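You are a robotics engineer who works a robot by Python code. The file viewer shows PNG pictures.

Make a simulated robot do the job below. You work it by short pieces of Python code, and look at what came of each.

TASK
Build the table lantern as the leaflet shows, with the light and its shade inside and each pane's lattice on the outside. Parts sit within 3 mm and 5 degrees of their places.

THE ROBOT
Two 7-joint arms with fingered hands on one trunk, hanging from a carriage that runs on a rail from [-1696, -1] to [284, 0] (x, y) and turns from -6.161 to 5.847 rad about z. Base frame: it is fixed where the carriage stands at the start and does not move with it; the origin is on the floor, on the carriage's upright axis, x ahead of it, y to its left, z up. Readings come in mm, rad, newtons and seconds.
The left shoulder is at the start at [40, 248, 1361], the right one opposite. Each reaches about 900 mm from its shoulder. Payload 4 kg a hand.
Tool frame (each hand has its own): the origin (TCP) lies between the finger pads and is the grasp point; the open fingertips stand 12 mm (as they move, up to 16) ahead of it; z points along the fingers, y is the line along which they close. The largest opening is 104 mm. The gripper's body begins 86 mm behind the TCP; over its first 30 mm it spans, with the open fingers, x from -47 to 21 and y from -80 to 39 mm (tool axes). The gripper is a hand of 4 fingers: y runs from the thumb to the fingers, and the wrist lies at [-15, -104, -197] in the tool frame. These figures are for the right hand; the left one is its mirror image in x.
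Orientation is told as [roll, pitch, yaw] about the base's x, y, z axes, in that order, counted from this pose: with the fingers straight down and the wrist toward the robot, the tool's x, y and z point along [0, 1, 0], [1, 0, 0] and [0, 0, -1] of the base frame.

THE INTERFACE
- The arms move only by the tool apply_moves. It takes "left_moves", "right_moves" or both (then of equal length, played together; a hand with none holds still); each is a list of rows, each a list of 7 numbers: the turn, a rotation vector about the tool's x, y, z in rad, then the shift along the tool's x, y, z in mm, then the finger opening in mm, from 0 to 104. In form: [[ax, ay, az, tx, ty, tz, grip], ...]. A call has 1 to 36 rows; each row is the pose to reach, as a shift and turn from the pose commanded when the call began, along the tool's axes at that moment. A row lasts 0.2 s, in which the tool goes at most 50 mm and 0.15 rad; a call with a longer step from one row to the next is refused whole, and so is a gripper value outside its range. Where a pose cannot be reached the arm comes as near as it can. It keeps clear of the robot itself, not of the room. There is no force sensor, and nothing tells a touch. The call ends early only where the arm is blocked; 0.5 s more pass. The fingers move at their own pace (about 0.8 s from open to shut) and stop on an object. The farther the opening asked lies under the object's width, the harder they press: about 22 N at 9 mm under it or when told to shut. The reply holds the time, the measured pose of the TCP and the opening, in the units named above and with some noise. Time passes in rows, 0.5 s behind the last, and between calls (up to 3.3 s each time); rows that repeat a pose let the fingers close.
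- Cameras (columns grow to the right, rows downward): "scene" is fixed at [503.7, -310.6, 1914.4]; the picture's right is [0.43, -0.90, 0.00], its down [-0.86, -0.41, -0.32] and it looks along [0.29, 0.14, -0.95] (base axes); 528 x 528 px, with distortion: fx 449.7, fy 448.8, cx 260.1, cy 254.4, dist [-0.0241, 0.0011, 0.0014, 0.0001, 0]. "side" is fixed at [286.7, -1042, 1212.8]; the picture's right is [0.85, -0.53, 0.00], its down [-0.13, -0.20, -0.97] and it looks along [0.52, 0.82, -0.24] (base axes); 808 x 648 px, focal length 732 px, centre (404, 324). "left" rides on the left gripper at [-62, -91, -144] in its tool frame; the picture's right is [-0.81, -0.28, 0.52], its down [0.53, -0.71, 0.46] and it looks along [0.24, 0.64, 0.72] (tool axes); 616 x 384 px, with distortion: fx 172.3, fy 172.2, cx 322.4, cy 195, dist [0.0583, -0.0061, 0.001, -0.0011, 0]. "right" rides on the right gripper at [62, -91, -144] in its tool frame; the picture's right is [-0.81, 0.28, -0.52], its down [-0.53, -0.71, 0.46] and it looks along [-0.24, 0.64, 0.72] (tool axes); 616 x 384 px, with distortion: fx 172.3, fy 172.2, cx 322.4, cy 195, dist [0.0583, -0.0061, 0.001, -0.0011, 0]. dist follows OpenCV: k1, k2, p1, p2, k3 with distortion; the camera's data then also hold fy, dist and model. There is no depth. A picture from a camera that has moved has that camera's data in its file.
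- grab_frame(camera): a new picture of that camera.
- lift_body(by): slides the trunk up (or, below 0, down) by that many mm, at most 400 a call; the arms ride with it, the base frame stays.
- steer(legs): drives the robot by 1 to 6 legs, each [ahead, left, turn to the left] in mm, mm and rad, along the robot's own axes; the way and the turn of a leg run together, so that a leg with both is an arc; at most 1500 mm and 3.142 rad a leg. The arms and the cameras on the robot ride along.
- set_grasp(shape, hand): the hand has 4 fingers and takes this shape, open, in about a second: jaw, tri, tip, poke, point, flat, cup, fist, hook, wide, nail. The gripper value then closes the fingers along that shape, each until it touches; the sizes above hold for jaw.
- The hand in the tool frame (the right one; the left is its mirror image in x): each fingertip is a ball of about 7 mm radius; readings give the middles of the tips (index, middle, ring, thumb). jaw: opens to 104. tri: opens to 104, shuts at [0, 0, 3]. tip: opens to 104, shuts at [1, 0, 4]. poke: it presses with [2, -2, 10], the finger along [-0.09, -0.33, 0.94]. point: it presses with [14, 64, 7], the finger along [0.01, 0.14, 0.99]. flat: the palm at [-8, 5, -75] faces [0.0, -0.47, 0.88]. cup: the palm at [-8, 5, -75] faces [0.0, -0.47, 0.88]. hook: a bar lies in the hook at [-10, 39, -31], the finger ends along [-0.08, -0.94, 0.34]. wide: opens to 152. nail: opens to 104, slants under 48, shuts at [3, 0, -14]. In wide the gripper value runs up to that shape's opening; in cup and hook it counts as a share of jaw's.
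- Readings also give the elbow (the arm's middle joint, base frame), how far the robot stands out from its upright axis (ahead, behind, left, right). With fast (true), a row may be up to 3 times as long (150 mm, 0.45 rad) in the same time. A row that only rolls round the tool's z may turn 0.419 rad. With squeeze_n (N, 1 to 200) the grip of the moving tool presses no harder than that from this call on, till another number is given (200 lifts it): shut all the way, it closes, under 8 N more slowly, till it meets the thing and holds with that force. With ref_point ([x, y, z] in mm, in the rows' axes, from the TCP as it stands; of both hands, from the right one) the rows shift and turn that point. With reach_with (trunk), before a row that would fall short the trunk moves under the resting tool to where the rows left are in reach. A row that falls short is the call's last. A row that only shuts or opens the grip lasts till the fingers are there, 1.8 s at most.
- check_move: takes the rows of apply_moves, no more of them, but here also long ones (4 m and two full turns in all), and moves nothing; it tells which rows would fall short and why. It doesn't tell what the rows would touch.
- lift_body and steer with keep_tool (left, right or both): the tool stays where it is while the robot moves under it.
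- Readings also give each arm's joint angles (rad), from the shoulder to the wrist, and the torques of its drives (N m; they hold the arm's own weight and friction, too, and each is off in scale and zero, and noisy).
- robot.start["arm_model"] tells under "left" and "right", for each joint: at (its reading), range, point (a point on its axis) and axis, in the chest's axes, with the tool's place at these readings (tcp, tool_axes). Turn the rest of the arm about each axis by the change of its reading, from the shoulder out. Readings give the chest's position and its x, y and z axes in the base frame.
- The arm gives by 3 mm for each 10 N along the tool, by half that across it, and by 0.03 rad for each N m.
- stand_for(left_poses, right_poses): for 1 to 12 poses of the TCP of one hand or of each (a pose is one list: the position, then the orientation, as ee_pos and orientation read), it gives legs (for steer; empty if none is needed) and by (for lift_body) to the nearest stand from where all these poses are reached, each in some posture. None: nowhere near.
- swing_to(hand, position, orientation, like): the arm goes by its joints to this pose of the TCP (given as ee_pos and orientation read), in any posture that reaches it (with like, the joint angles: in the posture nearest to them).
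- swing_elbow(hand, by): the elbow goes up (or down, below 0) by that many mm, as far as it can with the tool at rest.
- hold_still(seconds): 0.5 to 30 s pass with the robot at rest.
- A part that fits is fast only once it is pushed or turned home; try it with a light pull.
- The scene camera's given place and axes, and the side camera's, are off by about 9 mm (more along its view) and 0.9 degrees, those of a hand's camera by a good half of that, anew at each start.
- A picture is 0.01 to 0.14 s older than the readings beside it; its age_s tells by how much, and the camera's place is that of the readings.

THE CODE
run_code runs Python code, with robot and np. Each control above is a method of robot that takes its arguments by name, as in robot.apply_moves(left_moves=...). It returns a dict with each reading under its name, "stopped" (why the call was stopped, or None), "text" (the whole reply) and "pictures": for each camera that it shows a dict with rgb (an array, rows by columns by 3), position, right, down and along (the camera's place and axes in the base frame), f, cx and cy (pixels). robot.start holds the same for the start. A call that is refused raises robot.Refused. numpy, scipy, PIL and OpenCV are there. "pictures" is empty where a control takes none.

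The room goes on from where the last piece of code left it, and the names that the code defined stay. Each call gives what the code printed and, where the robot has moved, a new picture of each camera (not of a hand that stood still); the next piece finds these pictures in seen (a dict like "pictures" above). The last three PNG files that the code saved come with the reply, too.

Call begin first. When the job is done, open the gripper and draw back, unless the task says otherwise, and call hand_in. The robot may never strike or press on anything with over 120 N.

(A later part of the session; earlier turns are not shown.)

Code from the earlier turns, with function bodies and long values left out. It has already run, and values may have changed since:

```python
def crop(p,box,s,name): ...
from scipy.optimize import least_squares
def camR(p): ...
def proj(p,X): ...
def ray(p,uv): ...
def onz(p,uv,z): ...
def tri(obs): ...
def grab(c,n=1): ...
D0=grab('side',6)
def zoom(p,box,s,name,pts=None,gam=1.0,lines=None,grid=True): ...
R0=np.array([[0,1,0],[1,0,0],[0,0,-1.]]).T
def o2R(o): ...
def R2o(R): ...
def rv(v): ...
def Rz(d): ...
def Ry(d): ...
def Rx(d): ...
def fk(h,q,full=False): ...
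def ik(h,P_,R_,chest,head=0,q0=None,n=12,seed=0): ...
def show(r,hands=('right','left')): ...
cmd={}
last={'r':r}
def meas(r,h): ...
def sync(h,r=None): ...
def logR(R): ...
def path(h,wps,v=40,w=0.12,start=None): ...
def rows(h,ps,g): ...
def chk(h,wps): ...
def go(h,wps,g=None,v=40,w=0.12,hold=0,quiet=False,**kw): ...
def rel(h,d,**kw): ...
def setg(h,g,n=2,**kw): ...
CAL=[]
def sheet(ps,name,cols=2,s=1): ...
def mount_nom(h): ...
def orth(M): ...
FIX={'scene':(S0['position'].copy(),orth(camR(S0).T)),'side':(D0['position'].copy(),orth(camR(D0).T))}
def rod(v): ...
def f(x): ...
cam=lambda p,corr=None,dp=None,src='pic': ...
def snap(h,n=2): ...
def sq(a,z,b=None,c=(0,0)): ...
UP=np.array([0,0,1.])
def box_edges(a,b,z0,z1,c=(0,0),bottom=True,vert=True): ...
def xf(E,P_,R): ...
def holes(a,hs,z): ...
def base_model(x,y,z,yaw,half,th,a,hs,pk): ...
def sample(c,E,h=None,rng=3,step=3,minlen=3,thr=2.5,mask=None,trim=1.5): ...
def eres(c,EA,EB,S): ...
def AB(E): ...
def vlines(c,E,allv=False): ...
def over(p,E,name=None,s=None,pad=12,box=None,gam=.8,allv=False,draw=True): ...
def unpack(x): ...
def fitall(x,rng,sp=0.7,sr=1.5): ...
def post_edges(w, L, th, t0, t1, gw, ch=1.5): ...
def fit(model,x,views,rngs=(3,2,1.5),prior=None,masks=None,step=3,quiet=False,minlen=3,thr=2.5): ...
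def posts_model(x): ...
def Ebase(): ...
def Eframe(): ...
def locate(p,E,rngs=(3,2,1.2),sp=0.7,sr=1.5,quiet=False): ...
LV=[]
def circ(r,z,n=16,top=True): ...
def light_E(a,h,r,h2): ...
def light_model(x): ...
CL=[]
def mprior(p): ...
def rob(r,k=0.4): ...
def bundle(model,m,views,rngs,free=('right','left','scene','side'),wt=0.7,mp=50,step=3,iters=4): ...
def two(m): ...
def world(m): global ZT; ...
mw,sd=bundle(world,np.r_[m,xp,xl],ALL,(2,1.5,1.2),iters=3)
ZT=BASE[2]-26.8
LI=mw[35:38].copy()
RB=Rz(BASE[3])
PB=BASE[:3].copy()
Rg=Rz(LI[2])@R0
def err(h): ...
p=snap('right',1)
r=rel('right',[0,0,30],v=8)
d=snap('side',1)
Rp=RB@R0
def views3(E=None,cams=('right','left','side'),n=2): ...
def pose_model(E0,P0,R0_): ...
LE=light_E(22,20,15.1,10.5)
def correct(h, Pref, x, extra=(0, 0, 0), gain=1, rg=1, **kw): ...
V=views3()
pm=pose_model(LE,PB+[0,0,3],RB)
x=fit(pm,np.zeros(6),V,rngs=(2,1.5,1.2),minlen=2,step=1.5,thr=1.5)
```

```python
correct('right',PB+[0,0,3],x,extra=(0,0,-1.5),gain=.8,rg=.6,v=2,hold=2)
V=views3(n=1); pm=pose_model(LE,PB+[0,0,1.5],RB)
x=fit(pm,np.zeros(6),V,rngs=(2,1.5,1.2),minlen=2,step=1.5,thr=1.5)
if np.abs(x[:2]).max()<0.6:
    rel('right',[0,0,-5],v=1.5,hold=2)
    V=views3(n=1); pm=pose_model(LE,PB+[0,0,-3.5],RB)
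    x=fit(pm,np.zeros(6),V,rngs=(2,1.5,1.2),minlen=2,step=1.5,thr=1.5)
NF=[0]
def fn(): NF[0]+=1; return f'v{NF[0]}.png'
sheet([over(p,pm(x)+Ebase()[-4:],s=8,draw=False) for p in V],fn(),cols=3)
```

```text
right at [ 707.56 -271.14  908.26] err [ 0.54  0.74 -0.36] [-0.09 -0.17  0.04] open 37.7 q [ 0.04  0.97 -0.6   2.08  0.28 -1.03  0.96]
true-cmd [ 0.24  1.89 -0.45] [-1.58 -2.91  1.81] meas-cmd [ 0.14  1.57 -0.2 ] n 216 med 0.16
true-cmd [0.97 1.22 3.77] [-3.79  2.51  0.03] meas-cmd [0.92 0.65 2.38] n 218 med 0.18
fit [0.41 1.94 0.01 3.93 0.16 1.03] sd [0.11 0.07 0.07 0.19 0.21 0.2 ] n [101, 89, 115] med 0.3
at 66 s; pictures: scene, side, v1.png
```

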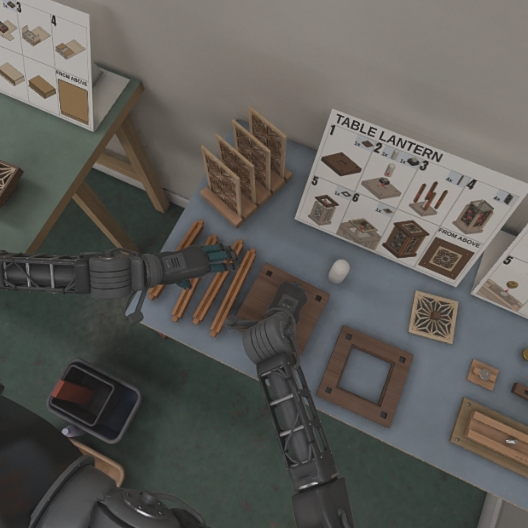

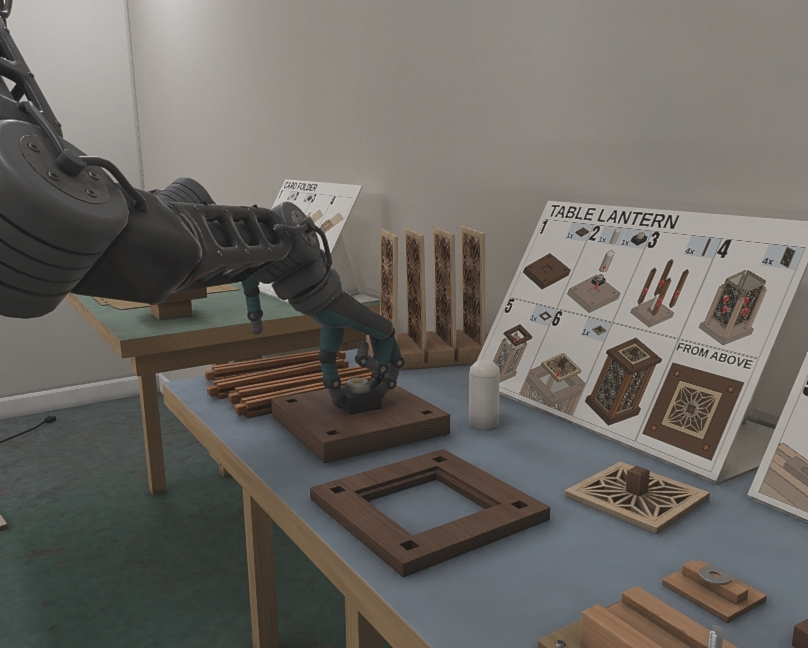

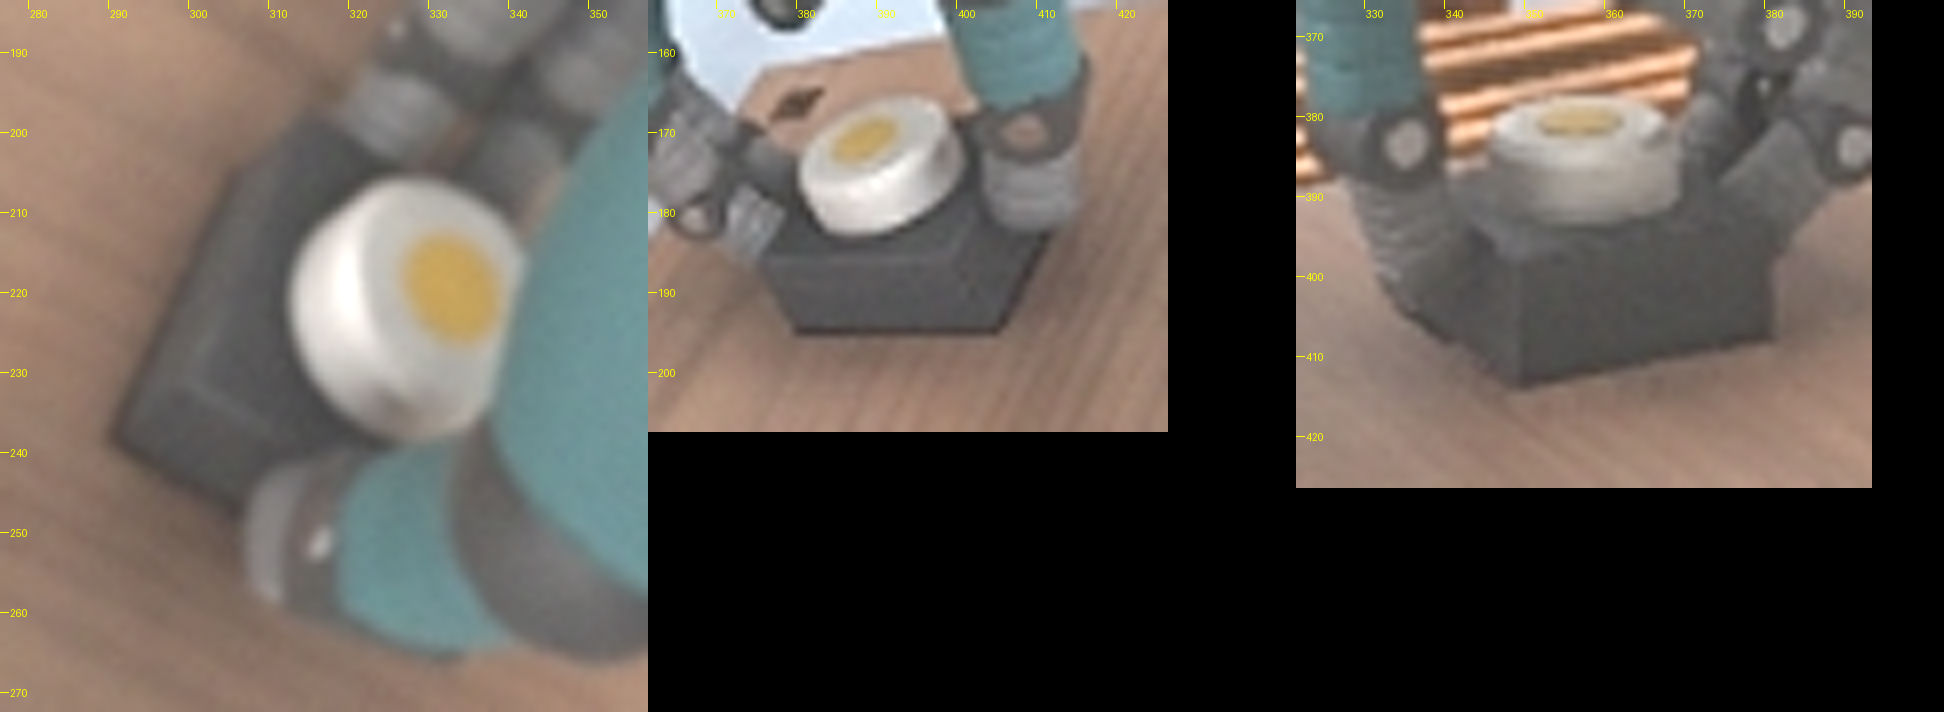

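```python
rel('right',[-0.7,0.5,0],hold=1); p=snap('right',1); T=locate(p,Ebase()); print(T[0])
rel('right',[0,0,-5],v=1.5,hold=2)
V=views3(n=1); print(V[0]['true'][0])
sheet([over(p,xf(LE,PB+[0,0,-3.5],RB),s=8) for p in V],fn(),cols=3)
```

```text
right at [ 706.86 -270.64  908.26] err [ 0.24 -0.16  0.24] [-0.09 -0.17  0.04] open 37.7 q [ 0.04  0.98 -0.6   2.08  0.27 -1.03  0.96]
true-cmd [ 0.08  0.98 -0.62] [-1.85 -3.17  1.42] meas-cmd [0.57 0.47 0.27] n 212 med 0.17
[ 706.94 -269.67  907.64]
right at [ 706.86 -270.64  903.26] err [-1.36  1.74  0.84] [-0.09 -0.17 -0.07] open 38.1 q [ 0.04  0.96 -0.61  2.07  0.26 -1.02  0.96]
true-cmd [-1.07  2.02 -0.28] [-0.72 -4.16 -0.21] meas-cmd [-0.71  1.78  0.32] n 223 med 0.14
true-cmd [0.89 1.02 3.82] [-3.99  2.34  0.07] meas-cmd [0.87 0.44 2.38] n 220 med 0.18
[ 705.79 -268.63  902.98]
at 68 s; pictures: scene, right, side, v2.png
```

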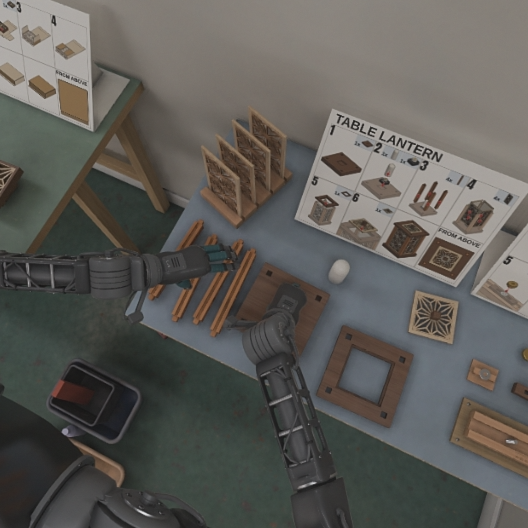

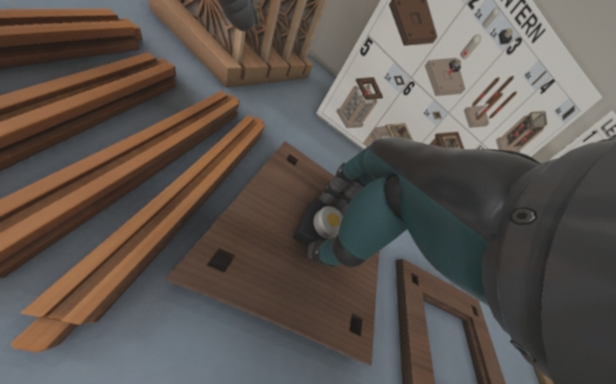

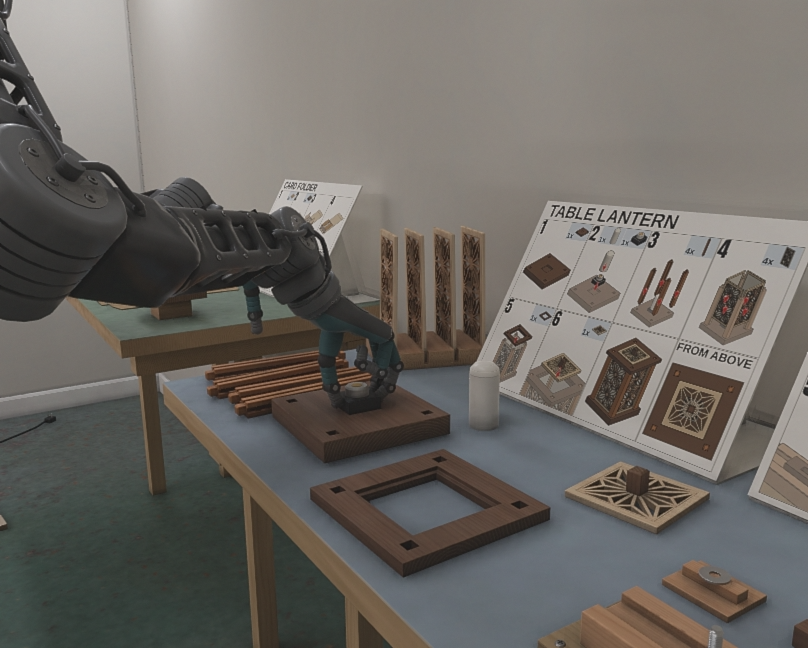

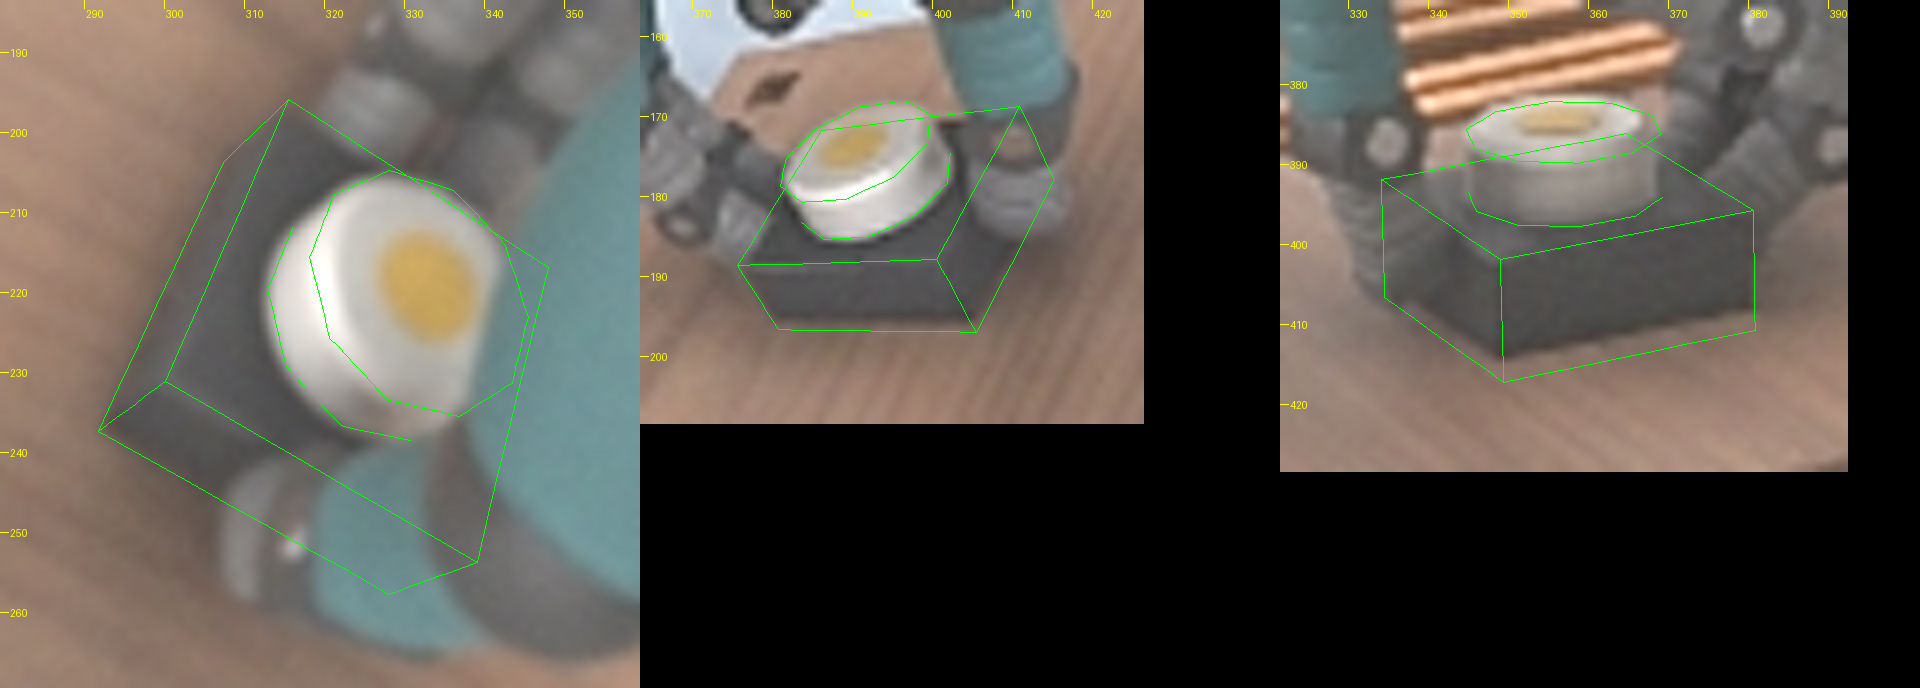

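```python
rel('right',[0.4,-0.3,-3],v=1.5,hold=1)
setg('right',58,n=3)
rel('right',[0,0,50],v=15)
go('right',[((740,-330,1000),Rz(10)@R0)],hold=1)
V=views3(n=2)
LE2=box_edges(22,22,8,20,bottom=False)+circ(15.1,30.5,10)+circ(15.1,20,10,False)
pm=pose_model(LE2,PB+[0,0,-8],RB)
xL=fit(pm,np.zeros(6),V,rngs=(2,1.5,1.2),minlen=2,step=1.5,thr=1.5)
sheet([over(p,pm(xL),s=8) for p in V],fn(),cols=3)
# shade
def shade_model_for(c,x):
    P_=np.array([x[0],x[1],x[4] if len(x)>4 else ZT]); v=c['position']-P_; v[2]=0; D=np.linalg.norm(v); v/=D; n=np.cross(UP,v); r=x[2]; sa=r/D
    E=[(P_+r*(s*n*np.sqrt(1-sa*sa)+v*sa)+UP*2,P_+r*(s*n*np.sqrt(1-sa*sa)+v*sa)+UP*x[3],v,v) for s in(-1,1)]
    return E+xf(circ(r,0,14,False),P_,np.eye(3))
def fitc(model,x,views,rngs=(3,2,1.5),prior=50,step=2,minlen=2,thr=2,quiet=False):
    x=np.array(x,float); cs=[cam(p) for p in views]; x00=x.copy()
    for rng in rngs:
        Ss=[sample(c,model(c,x),p['h'],rng=rng,step=step,minlen=minlen,thr=thr,mask=p.get('mask')) for c,p in zip(cs,views)]
        def f(x): return np.r_[rob(np.concatenate([eres(c,*AB(model(c,x)),S) for c,S in zip(cs,Ss)]))*1.5,(x-x00)/prior]
        s=least_squares(f,x,max_nfev=25); x=s.x
    if not quiet: print('fit',x,'sd',np.sqrt(np.diag(np.linalg.pinv(s.jac.T@s.jac))),'n',[len(S[0]) for S in Ss],'med',round(np.median(np.abs(s.fun))*.4/1.5,2))
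    return x
SV=[D0,LV[2],CAL[9],CAL[5],CL[0],CL[1]]
xs=fitc(shade_model_for,[840,-354,18,65],SV,rngs=(4,3,2,1.5),prior=np.array([50,50,50,.01]))
sheet([over(p,shade_model_for(cam(p),xs)+xf(circ(5,85,6),np.array([xs[0],xs[1],ZT]),np.eye(3)),s=6) for p in SV],fn(),cols=3)
```

```text
right at [ 707.26 -270.94  900.26] err [-1.36  1.64  1.14] [-0.03 -0.17  0.04] open 37.8 q [ 0.04  0.96 -0.61  2.06  0.26 -1.02  0.96]
right at [ 707.26 -270.94  900.26] err [-1.66  1.64  0.74] [-0.09 -0.17  0.04] open 58.0 q [ 0.04  0.96 -0.61  2.06  0.26 -1.02  0.96]
right at [ 707.26 -270.94  950.26] err [-2.26 -2.46 -0.76] [-0.09 -0.17 -0.07] open 58.0 q [ 0.05  1.03 -0.55  2.18  0.36 -1.1   0.96]
right at [ 740. -330. 1000.] err [-1.2  1.2 -1.7] [-0.05 -0.07 -0.09] open 58.0 q [ 0.14  1.24 -0.48  2.09  0.76 -0.9   0.62]
true-cmd [-1.23  0.94 -2.15] [ 1.45 -1.32 -1.58] meas-cmd [-0.9   0.99 -2.68] n 283 med 0.12
true-cmd [1.3  1.28 3.54] [-3.87  3.41 -0.35] meas-cmd [0.77 0.69 2.07] n 228 med 0.18
fit [ 0.17 -0.47  1.89 -0.47 -0.56  0.14] sd [0.08 0.08 0.06 0.18 0.2  0.15] n [129, 71, 86] med 0.2
fit [ 842.65 -354.22   19.18   65.  ] sd [0.06 0.03 0.03 0.01] n [48, 22, 44, 44, 24, 29] med 0.19
at 74 s; pictures: scene, right, side, v3.png, v4.png
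```

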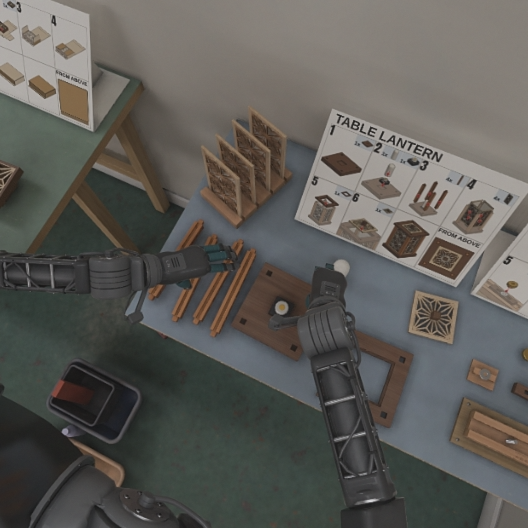

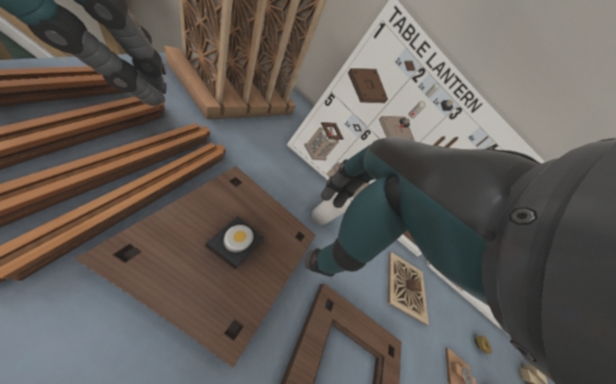

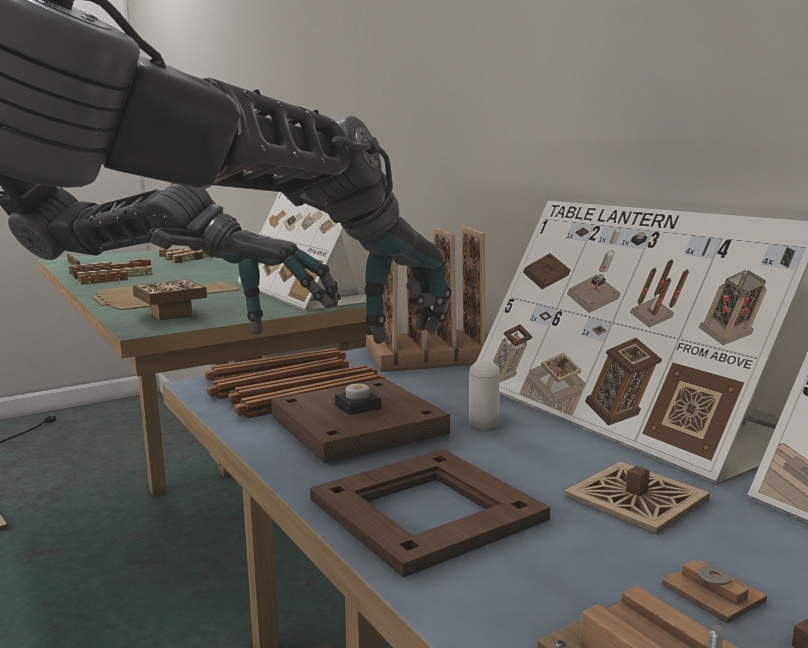

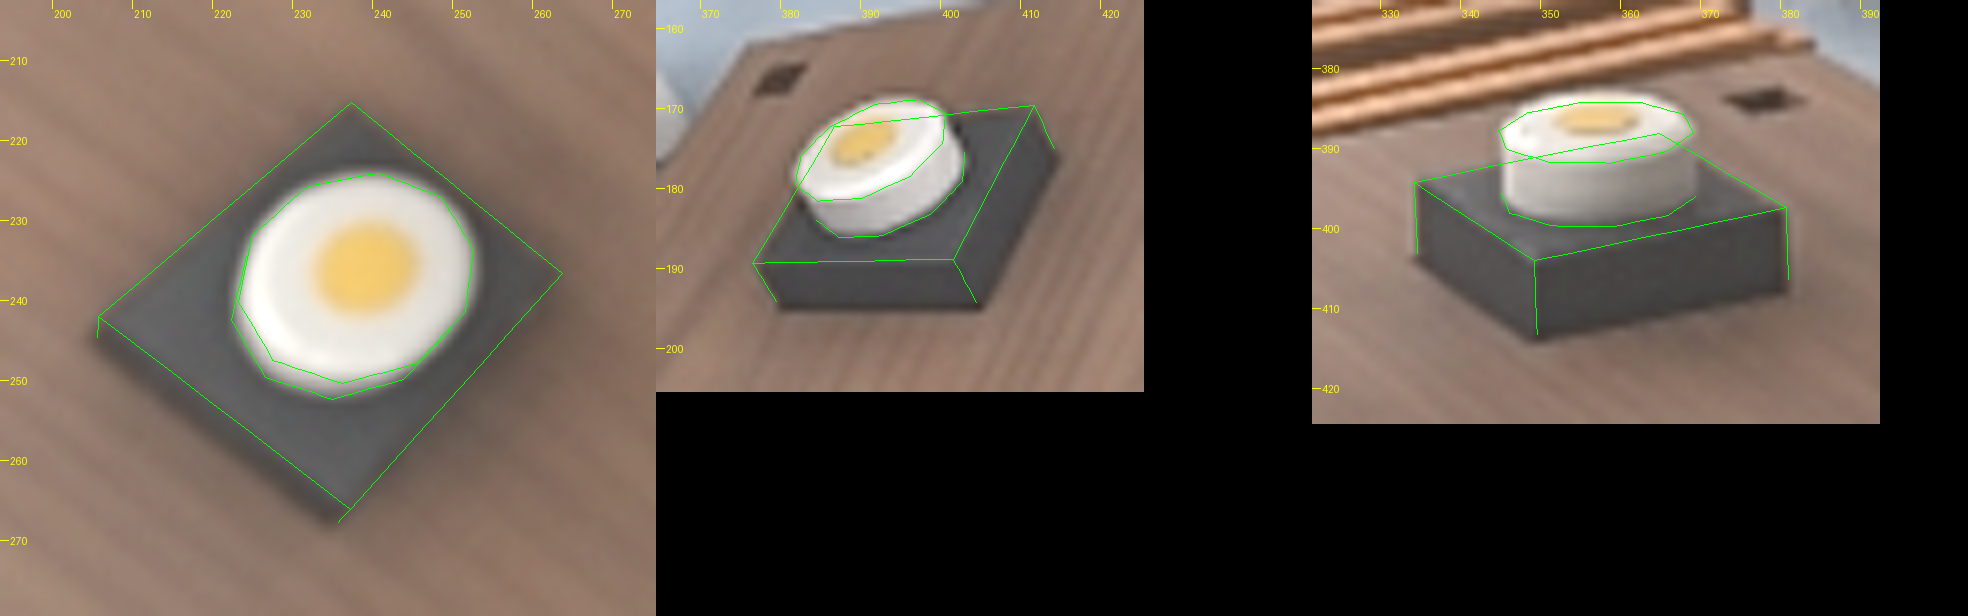

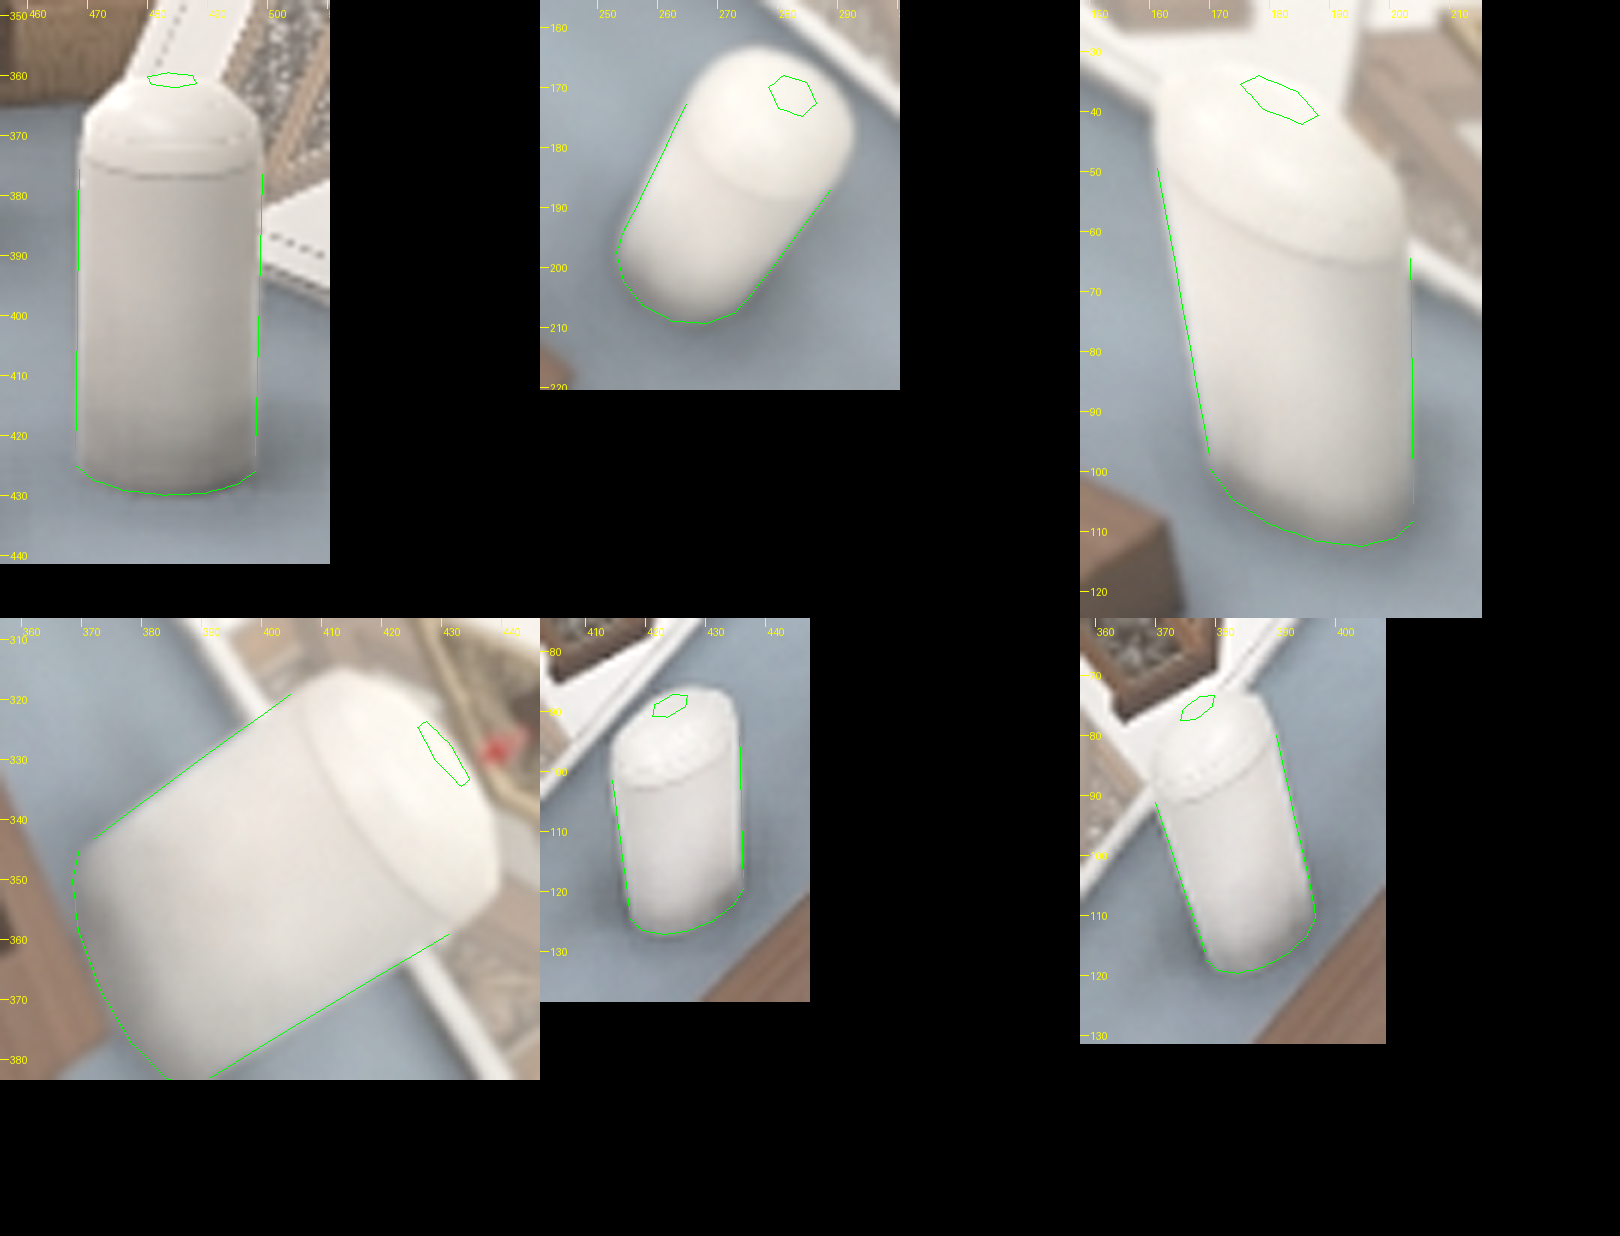

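```python
pk=lambda x: xf([(A,B,-n,-n) for A,B,n in sq(22.85,-x[0])],PB,RB)
print('pocket depth',fit(pk,[6.5],[D0,CL[3],CL[5],CAL[6]],rngs=(2,1.5)))
def truepose(h,E=None):
    p=snap(h,1); T=locate(p,E or Ebase(),quiet=True); return T,p
Rg=RB@R0
go('right',[((xs[0],xs[1],1000),Rg)],g=64); go('right',[((xs[0],xs[1],965),Rg)],v=15,hold=1)
T,p=truepose('right',Ebase()+Eframe()); e=T[0]-cmd['right'][0]; print(e)
go('right',[((xs[0]-e[0],xs[1]-e[1],ZT+61),Rg)],v=10,hold=2)
T,p=truepose('right',Ebase()+Eframe()); print(T[0],T[0][:2]-xs[:2])
d=snap('side',1); zoom(d,(430,310,540,440),7,fn())
```

```text
fit [7.59] sd [0.09] n [11, 11, 14, 10] med 0.09
pocket depth [7.59]
right at [ 842.65 -354.22 1000.  ] err [ 0.15  2.02 -1.  ] [-0.22  0.12  0.04] open 62.6 q [ 0.44  0.93 -0.55  1.75  0.66 -1.1   0.58]
right at [ 842.65 -354.22  965.  ] err [ 1.25  3.22 -1.9 ] [-0.17 -0.05 -0.02] open 62.6 q [ 0.41  0.9  -0.59  1.69  0.61 -1.02  0.59]
[ 1.53  3.68 -4.62]
right at [ 841.12 -357.9   922.43] err [ 0.58  1.3  -0.33] [-0.17 -0.05 -0.02] open 62.6 q [ 0.38  0.87 -0.6   1.62  0.58 -0.93  0.58]
[ 841.21 -355.77  921.37] [-1.44 -1.55]
at 77 s; pictures: scene, right, side, v5.png
```

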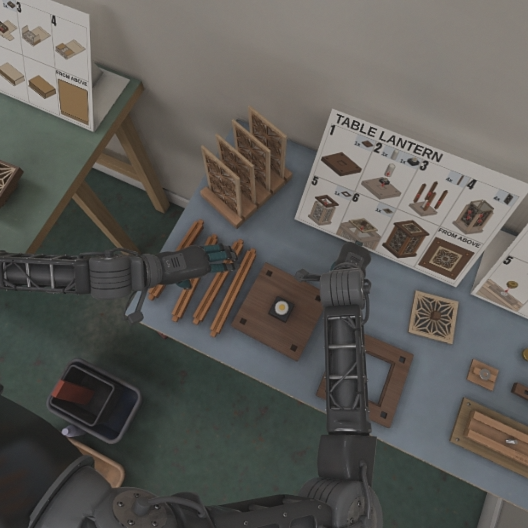

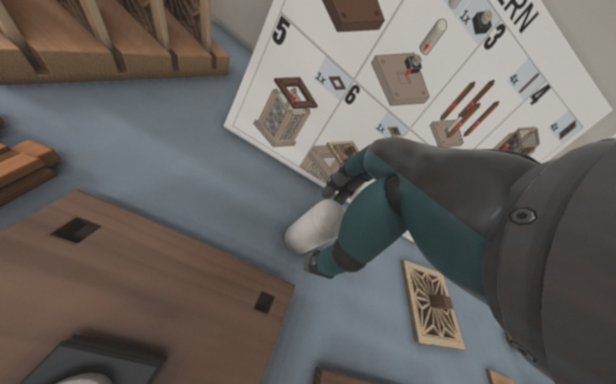

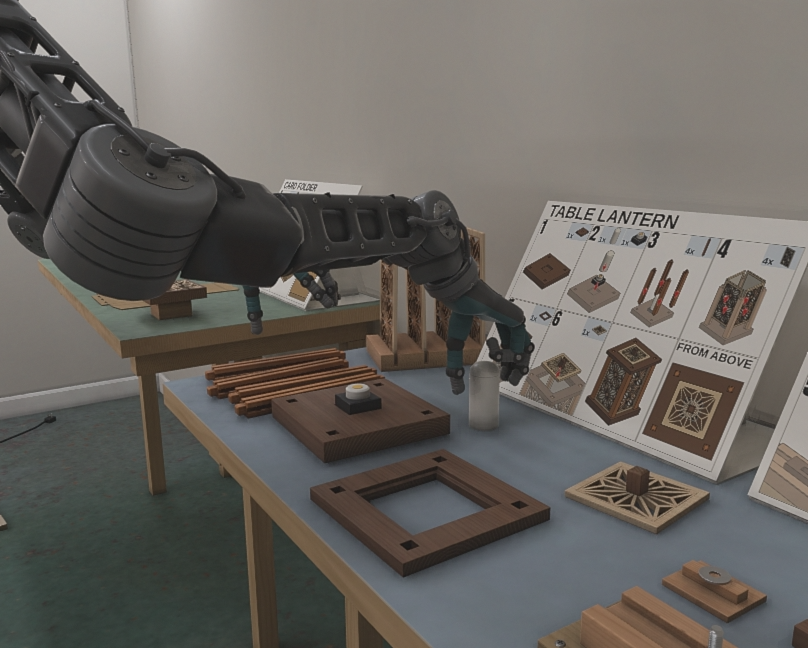

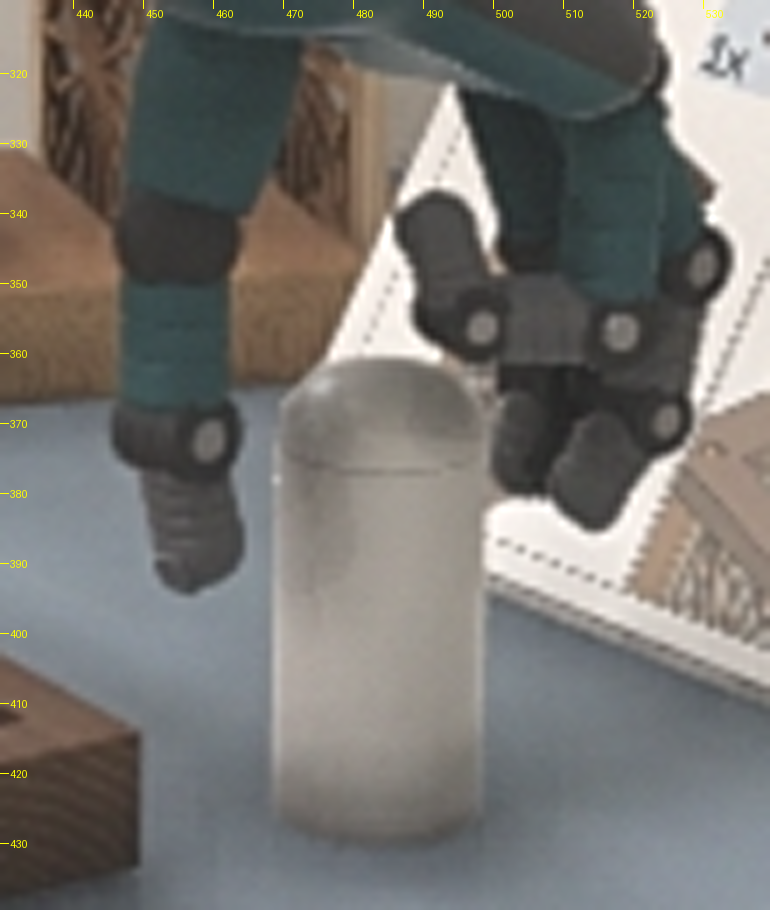

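```python
rel('right',[1.5,1.0,0],hold=1)
r=setg('right',15,n=6,squeeze_n=8); print(r['right_fingertips'])
r=rel('right',[0,0,25],v=6); print(r['right_fingertips'])
PL=PB+np.r_[xL[:2],13.9]   # top of the light's block
hz=cmd['right'][0][2]-25-ZT
go('right',[(cmd['right'][0]+[0,0,55],Rg),((PL[0]+1,PL[1]-2,PL[2]+hz+40),Rg)],v=30)
go('right',[((PL[0]+1,PL[1]-2,PL[2]+hz+18),Rg)],v=8,hold=2)
V=views3(n=2)
def shade6(P0):
    def mdl(c,x):
        R=rod(np.radians([x[3],x[4],0])); P_=P0+x[:3]; v=R.T@(c['position']-P_); v[2]=0; D=np.linalg.norm(v); v/=D; n=np.cross(UP,v); r=19.18; sa=r/D
        E=[(r*(s*n*np.sqrt(1-sa*sa)+v*sa)+UP*2,r*(s*n*np.sqrt(1-sa*sa)+v*sa)+UP*50,v,v) for s in(-1,1)]
        return xf(E+circ(r,0,14,False),P_,R)
    return mdl
sm=shade6(PL+[0,0,18]); x=fitc(sm,np.zeros(5),V,rngs=(4,3,2,1.5))
sheet([over(p,sm(cam(p),x),s=7) for p in V],fn(),cols=3)
```

```text
right at [ 842.62 -356.9   922.43] err [ 1.98  2.   -0.73] [-0.17 -0.05 -0.02] open 62.6 q [ 0.38  0.86 -0.6   1.61  0.57 -0.94  0.58]
right at [ 842.62 -356.9   922.43] err [ 1.78  2.1  -0.83] [-0.17 -0.05 -0.02] open 29.3 q [ 0.38  0.86 -0.6   1.61  0.57 -0.94  0.58]
[[9.3, 21.1, 3.5], [-7.7, 20.2, 4.4], [-24.6, -4.8, -65.0], [-0.7, -25.8, 3.1]]
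right at [ 842.62 -356.9   947.43] err [ 1.38 -0.8  -1.23] [-0.17 -0.05 -0.02] open 29.0 q [ 0.39  0.89 -0.58  1.66  0.61 -0.98  0.58]
[[9.3, 21.1, 3.5], [-7.7, 20.2, 4.4], [-24.6, -4.8, -65.0], [-0.7, -25.8, 3.1]]
right at [ 707.35 -271.95 1003.13] err [-2.15  1.25 -1.93] [-0.35 -0.21 -0.08] open 29.0 q [ 0.13  1.09 -0.54  2.27  0.44 -1.22  0.98]
right at [ 707.35 -271.95  981.13] err [-1.45 -0.05  1.07] [-0.29 -0.1  -0.08] open 29.0 q [ 0.12  1.07 -0.56  2.23  0.4  -1.18  0.98]
true-cmd [-1.5   1.08 -0.54] [-4.27 -1.28 -0.15] meas-cmd [-1.03  0.82 -0.06] n 184 med 0.17
true-cmd [1.02 1.44 3.89] [-3.41  3.59 -0.9 ] meas-cmd [0.57 0.58 3.08] n 210 med 0.15
fit [-1.72 -0.84 -0.47 -1.34  0.33] sd [0.12 0.16 0.13 0.34 0.26] n [15, 28, 40] med 0.09
at 85 s; pictures: scene, right, side, v6.png
```

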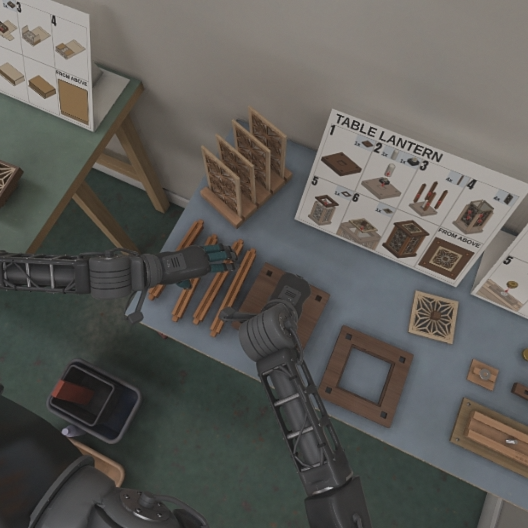

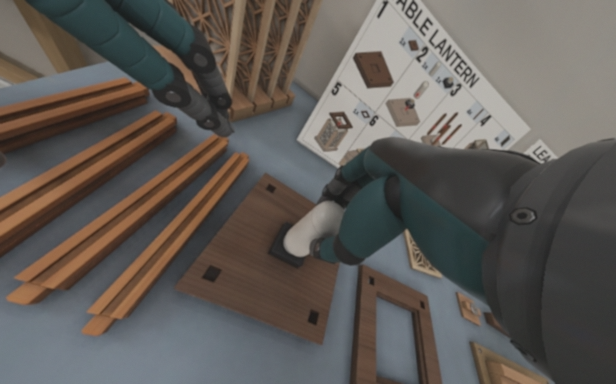

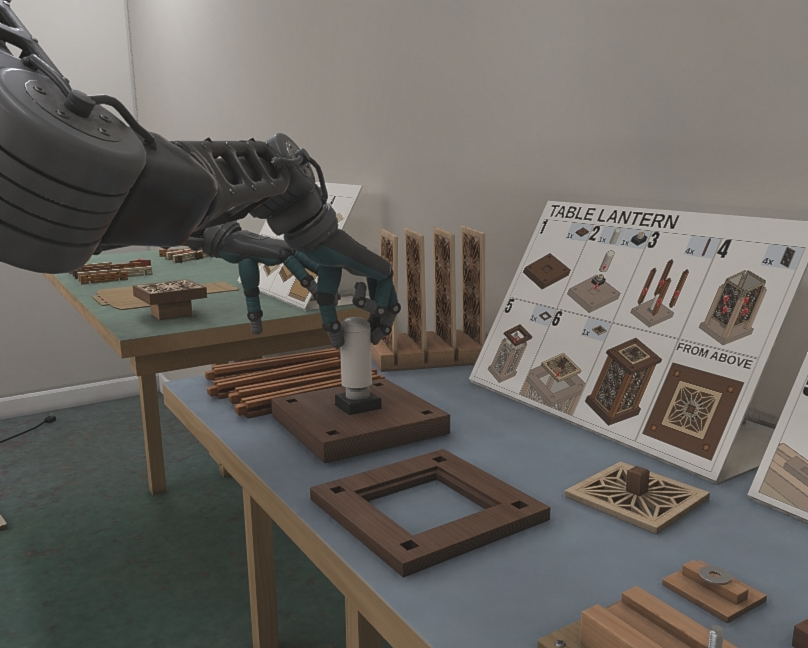

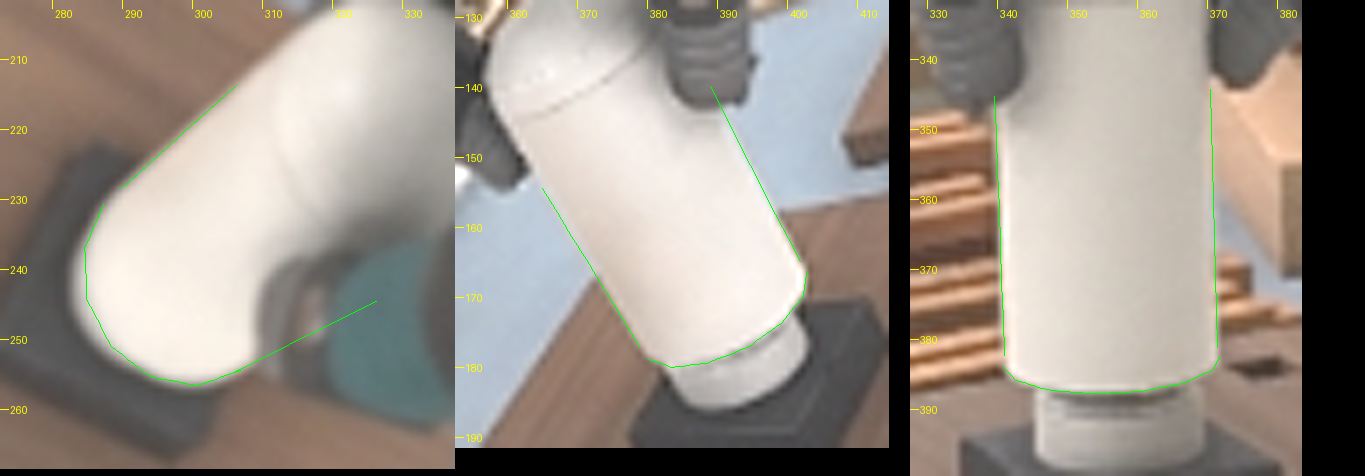

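```python
correct('right',PL+[0,0,18],np.r_[x,0],extra=(0,0,-4),gain=.85,rg=.8,v=2,hold=2)
for k in range(3):
    V=views3(n=1); sm=shade6(PL+[0,0,14-k*0.7]); x=fitc(sm,np.zeros(5),V,rngs=(2,1.5,1.2))
    if np.abs(x[:2]).max()<0.6: break
    correct('right',PL+[0,0,14-k*.7],np.r_[x,0],extra=(0,0,-.7),gain=.7,rg=0,v=2,hold=2)
sheet([over(p,sm(cam(p),x),s=7) for p in V],fn(),cols=3)
```

```text
right at [ 708.54 -272.38  977.5 ] err [-0.94 -0.52 -0.4 ] [-0.05 -0.01 -0.02] open 27.3 q [ 0.1   1.08 -0.55  2.22  0.41 -1.15  0.99]
true-cmd [-1.45  0.62 -0.32] [-0.2  -0.72 -0.74] meas-cmd [-1.38  0.51 -0.78] n 189 med 0.18
true-cmd [0.99 1.59 3.89] [-3.27  3.59 -0.87] meas-cmd [0.57 0.8  3.08] n 217 med 0.15
fit [-0.01  0.81 -0.02  1.15  0.23] sd [0.13 0.15 0.14 0.33 0.29] n [17, 28, 38] med 0.08
right at [ 708.54 -272.95  976.82] err [-2.84  0.35 -0.52] [-0.05 -0.01 -0.02] open 27.5 q [ 0.1   1.07 -0.55  2.22  0.4  -1.15  0.99]
true-cmd [-1.64  1.11 -0.76] [-1.03 -1.61 -1.33] meas-cmd [-2.14  1.09 -1.49] n 188 med 0.18
true-cmd [1.03 1.45 3.87] [-3.39  3.55 -1.1 ] meas-cmd [0.67 0.59 3.08] n 212 med 0.16
fit [-0.1   0.67 -0.75  1.22  0.47] sd [0.13 0.15 0.15 0.32 0.27] n [17, 27, 38] med 0.09
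right at [ 708.61 -273.42  976.64] err [-0.61  1.02 -0.44] [-0.05 -0.01 -0.02] open 28.5 q [ 0.1   1.08 -0.55  2.22  0.41 -1.14  0.99]
true-cmd [-1.26  0.81 -0.59] [-0.97 -1.75 -0.39] meas-cmd [-0.67  0.52 -0.65] n 187 med 0.15
true-cmd [1.03 1.45 3.88] [-3.34  3.62 -0.97] meas-cmd [0.67 0.59 3.08] n 213 med 0.17
fit [-0.05 -0.16  0.16  1.35 -0.04] sd [0.12 0.15 0.14 0.32 0.26] n [17, 28, 40] med 0.09
at 88 s; pictures: scene, right, side, v7.png
```

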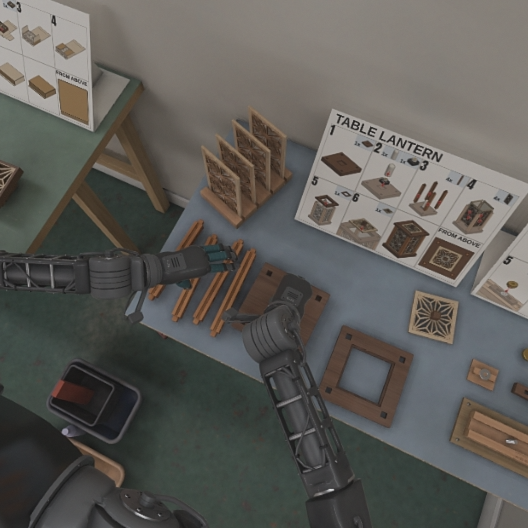

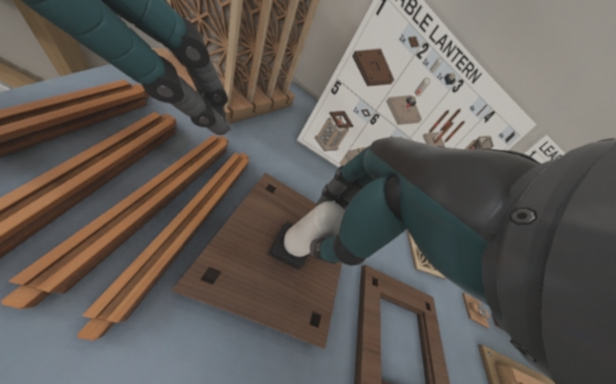

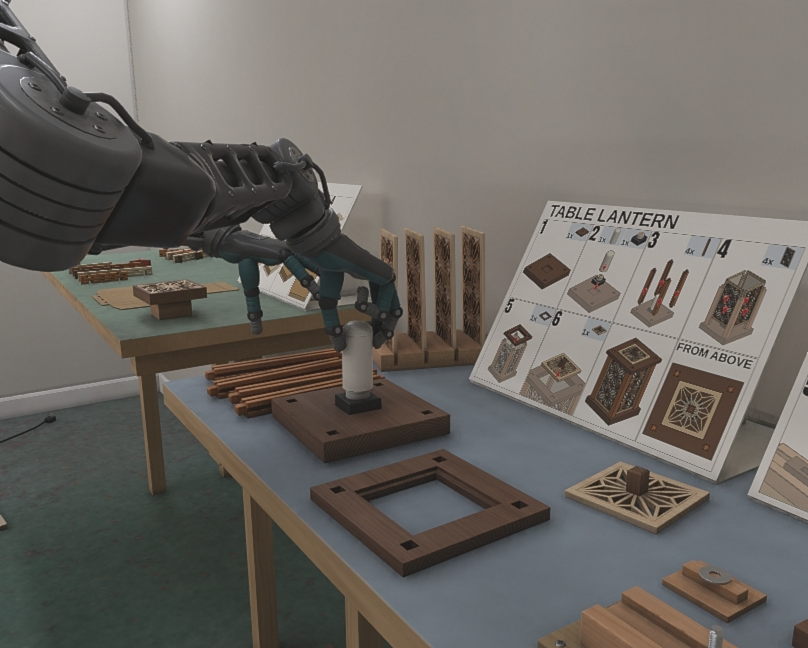

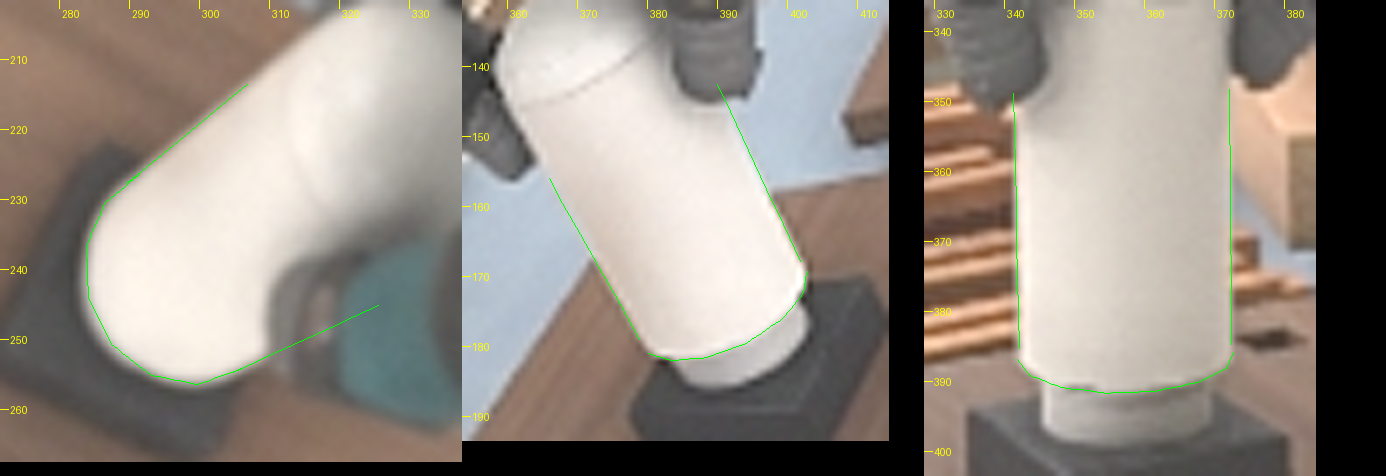

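```python
rel('right',[0,0,-6],v=1.5,hold=1)
V=views3(n=1); sm=shade6(PL+[0,0,6.5]); x=fitc(sm,np.zeros(5),V,rngs=(3,2,1.5))
if abs(x[2])<1.5:
    correct('right',PL+[0,0,6.5],np.r_[x,0],extra=(0,0,-6.5),gain=.5,rg=.5,v=1.5,hold=2)
    V=views3(n=1); sm=shade6(PL); x=fitc(sm,np.zeros(5),V,rngs=(3,2,1.5))
sheet([over(p,sm(cam(p),x),s=7,pad=16) for p in V],fn(),cols=3)
```

```text
right at [ 708.61 -273.42  970.64] err [-1.21 -0.28 -0.74] [-0.05 -0.01 -0.02] open 28.5 q [ 0.09  1.07 -0.56  2.21  0.39 -1.13  0.99]
true-cmd [-1.13 -0.26 -1.31] [-0.2  -0.16 -0.77] meas-cmd [-1.37 -0.14 -1.2 ] n 191 med 0.18
true-cmd [1.03 1.44 3.87] [-3.29  3.56 -0.97] meas-cmd [0.62 0.59 3.08] n 214 med 0.15
fit [-0.16 -0.54 -0.4   2.03  0.34] sd [0.11 0.15 0.15 0.32 0.25] n [17, 28, 39] med 0.07
right at [ 708.5  -272.04  964.39] err [-1.5   0.94 -0.69] [-0.19  0.04  0.03] open 28.5 q [ 0.09  1.05 -0.57  2.2   0.36 -1.15  0.98]
true-cmd [-1.58  0.7  -0.97] [-3.22  0.35 -0.36] meas-cmd [-0.86  1.19 -0.75] n 197 med 0.15
true-cmd [1.21 1.5  3.93] [-3.38  3.53 -0.69] meas-cmd [0.83 0.58 3.19] n 215 med 0.15
fit [ 0.01 -0.24  0.45  0.33  0.07] sd [0.11 0.15 0.13 0.31 0.25] n [17, 27, 39] med 0.07
at 91 s; pictures: scene, right, side, v8.png
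```

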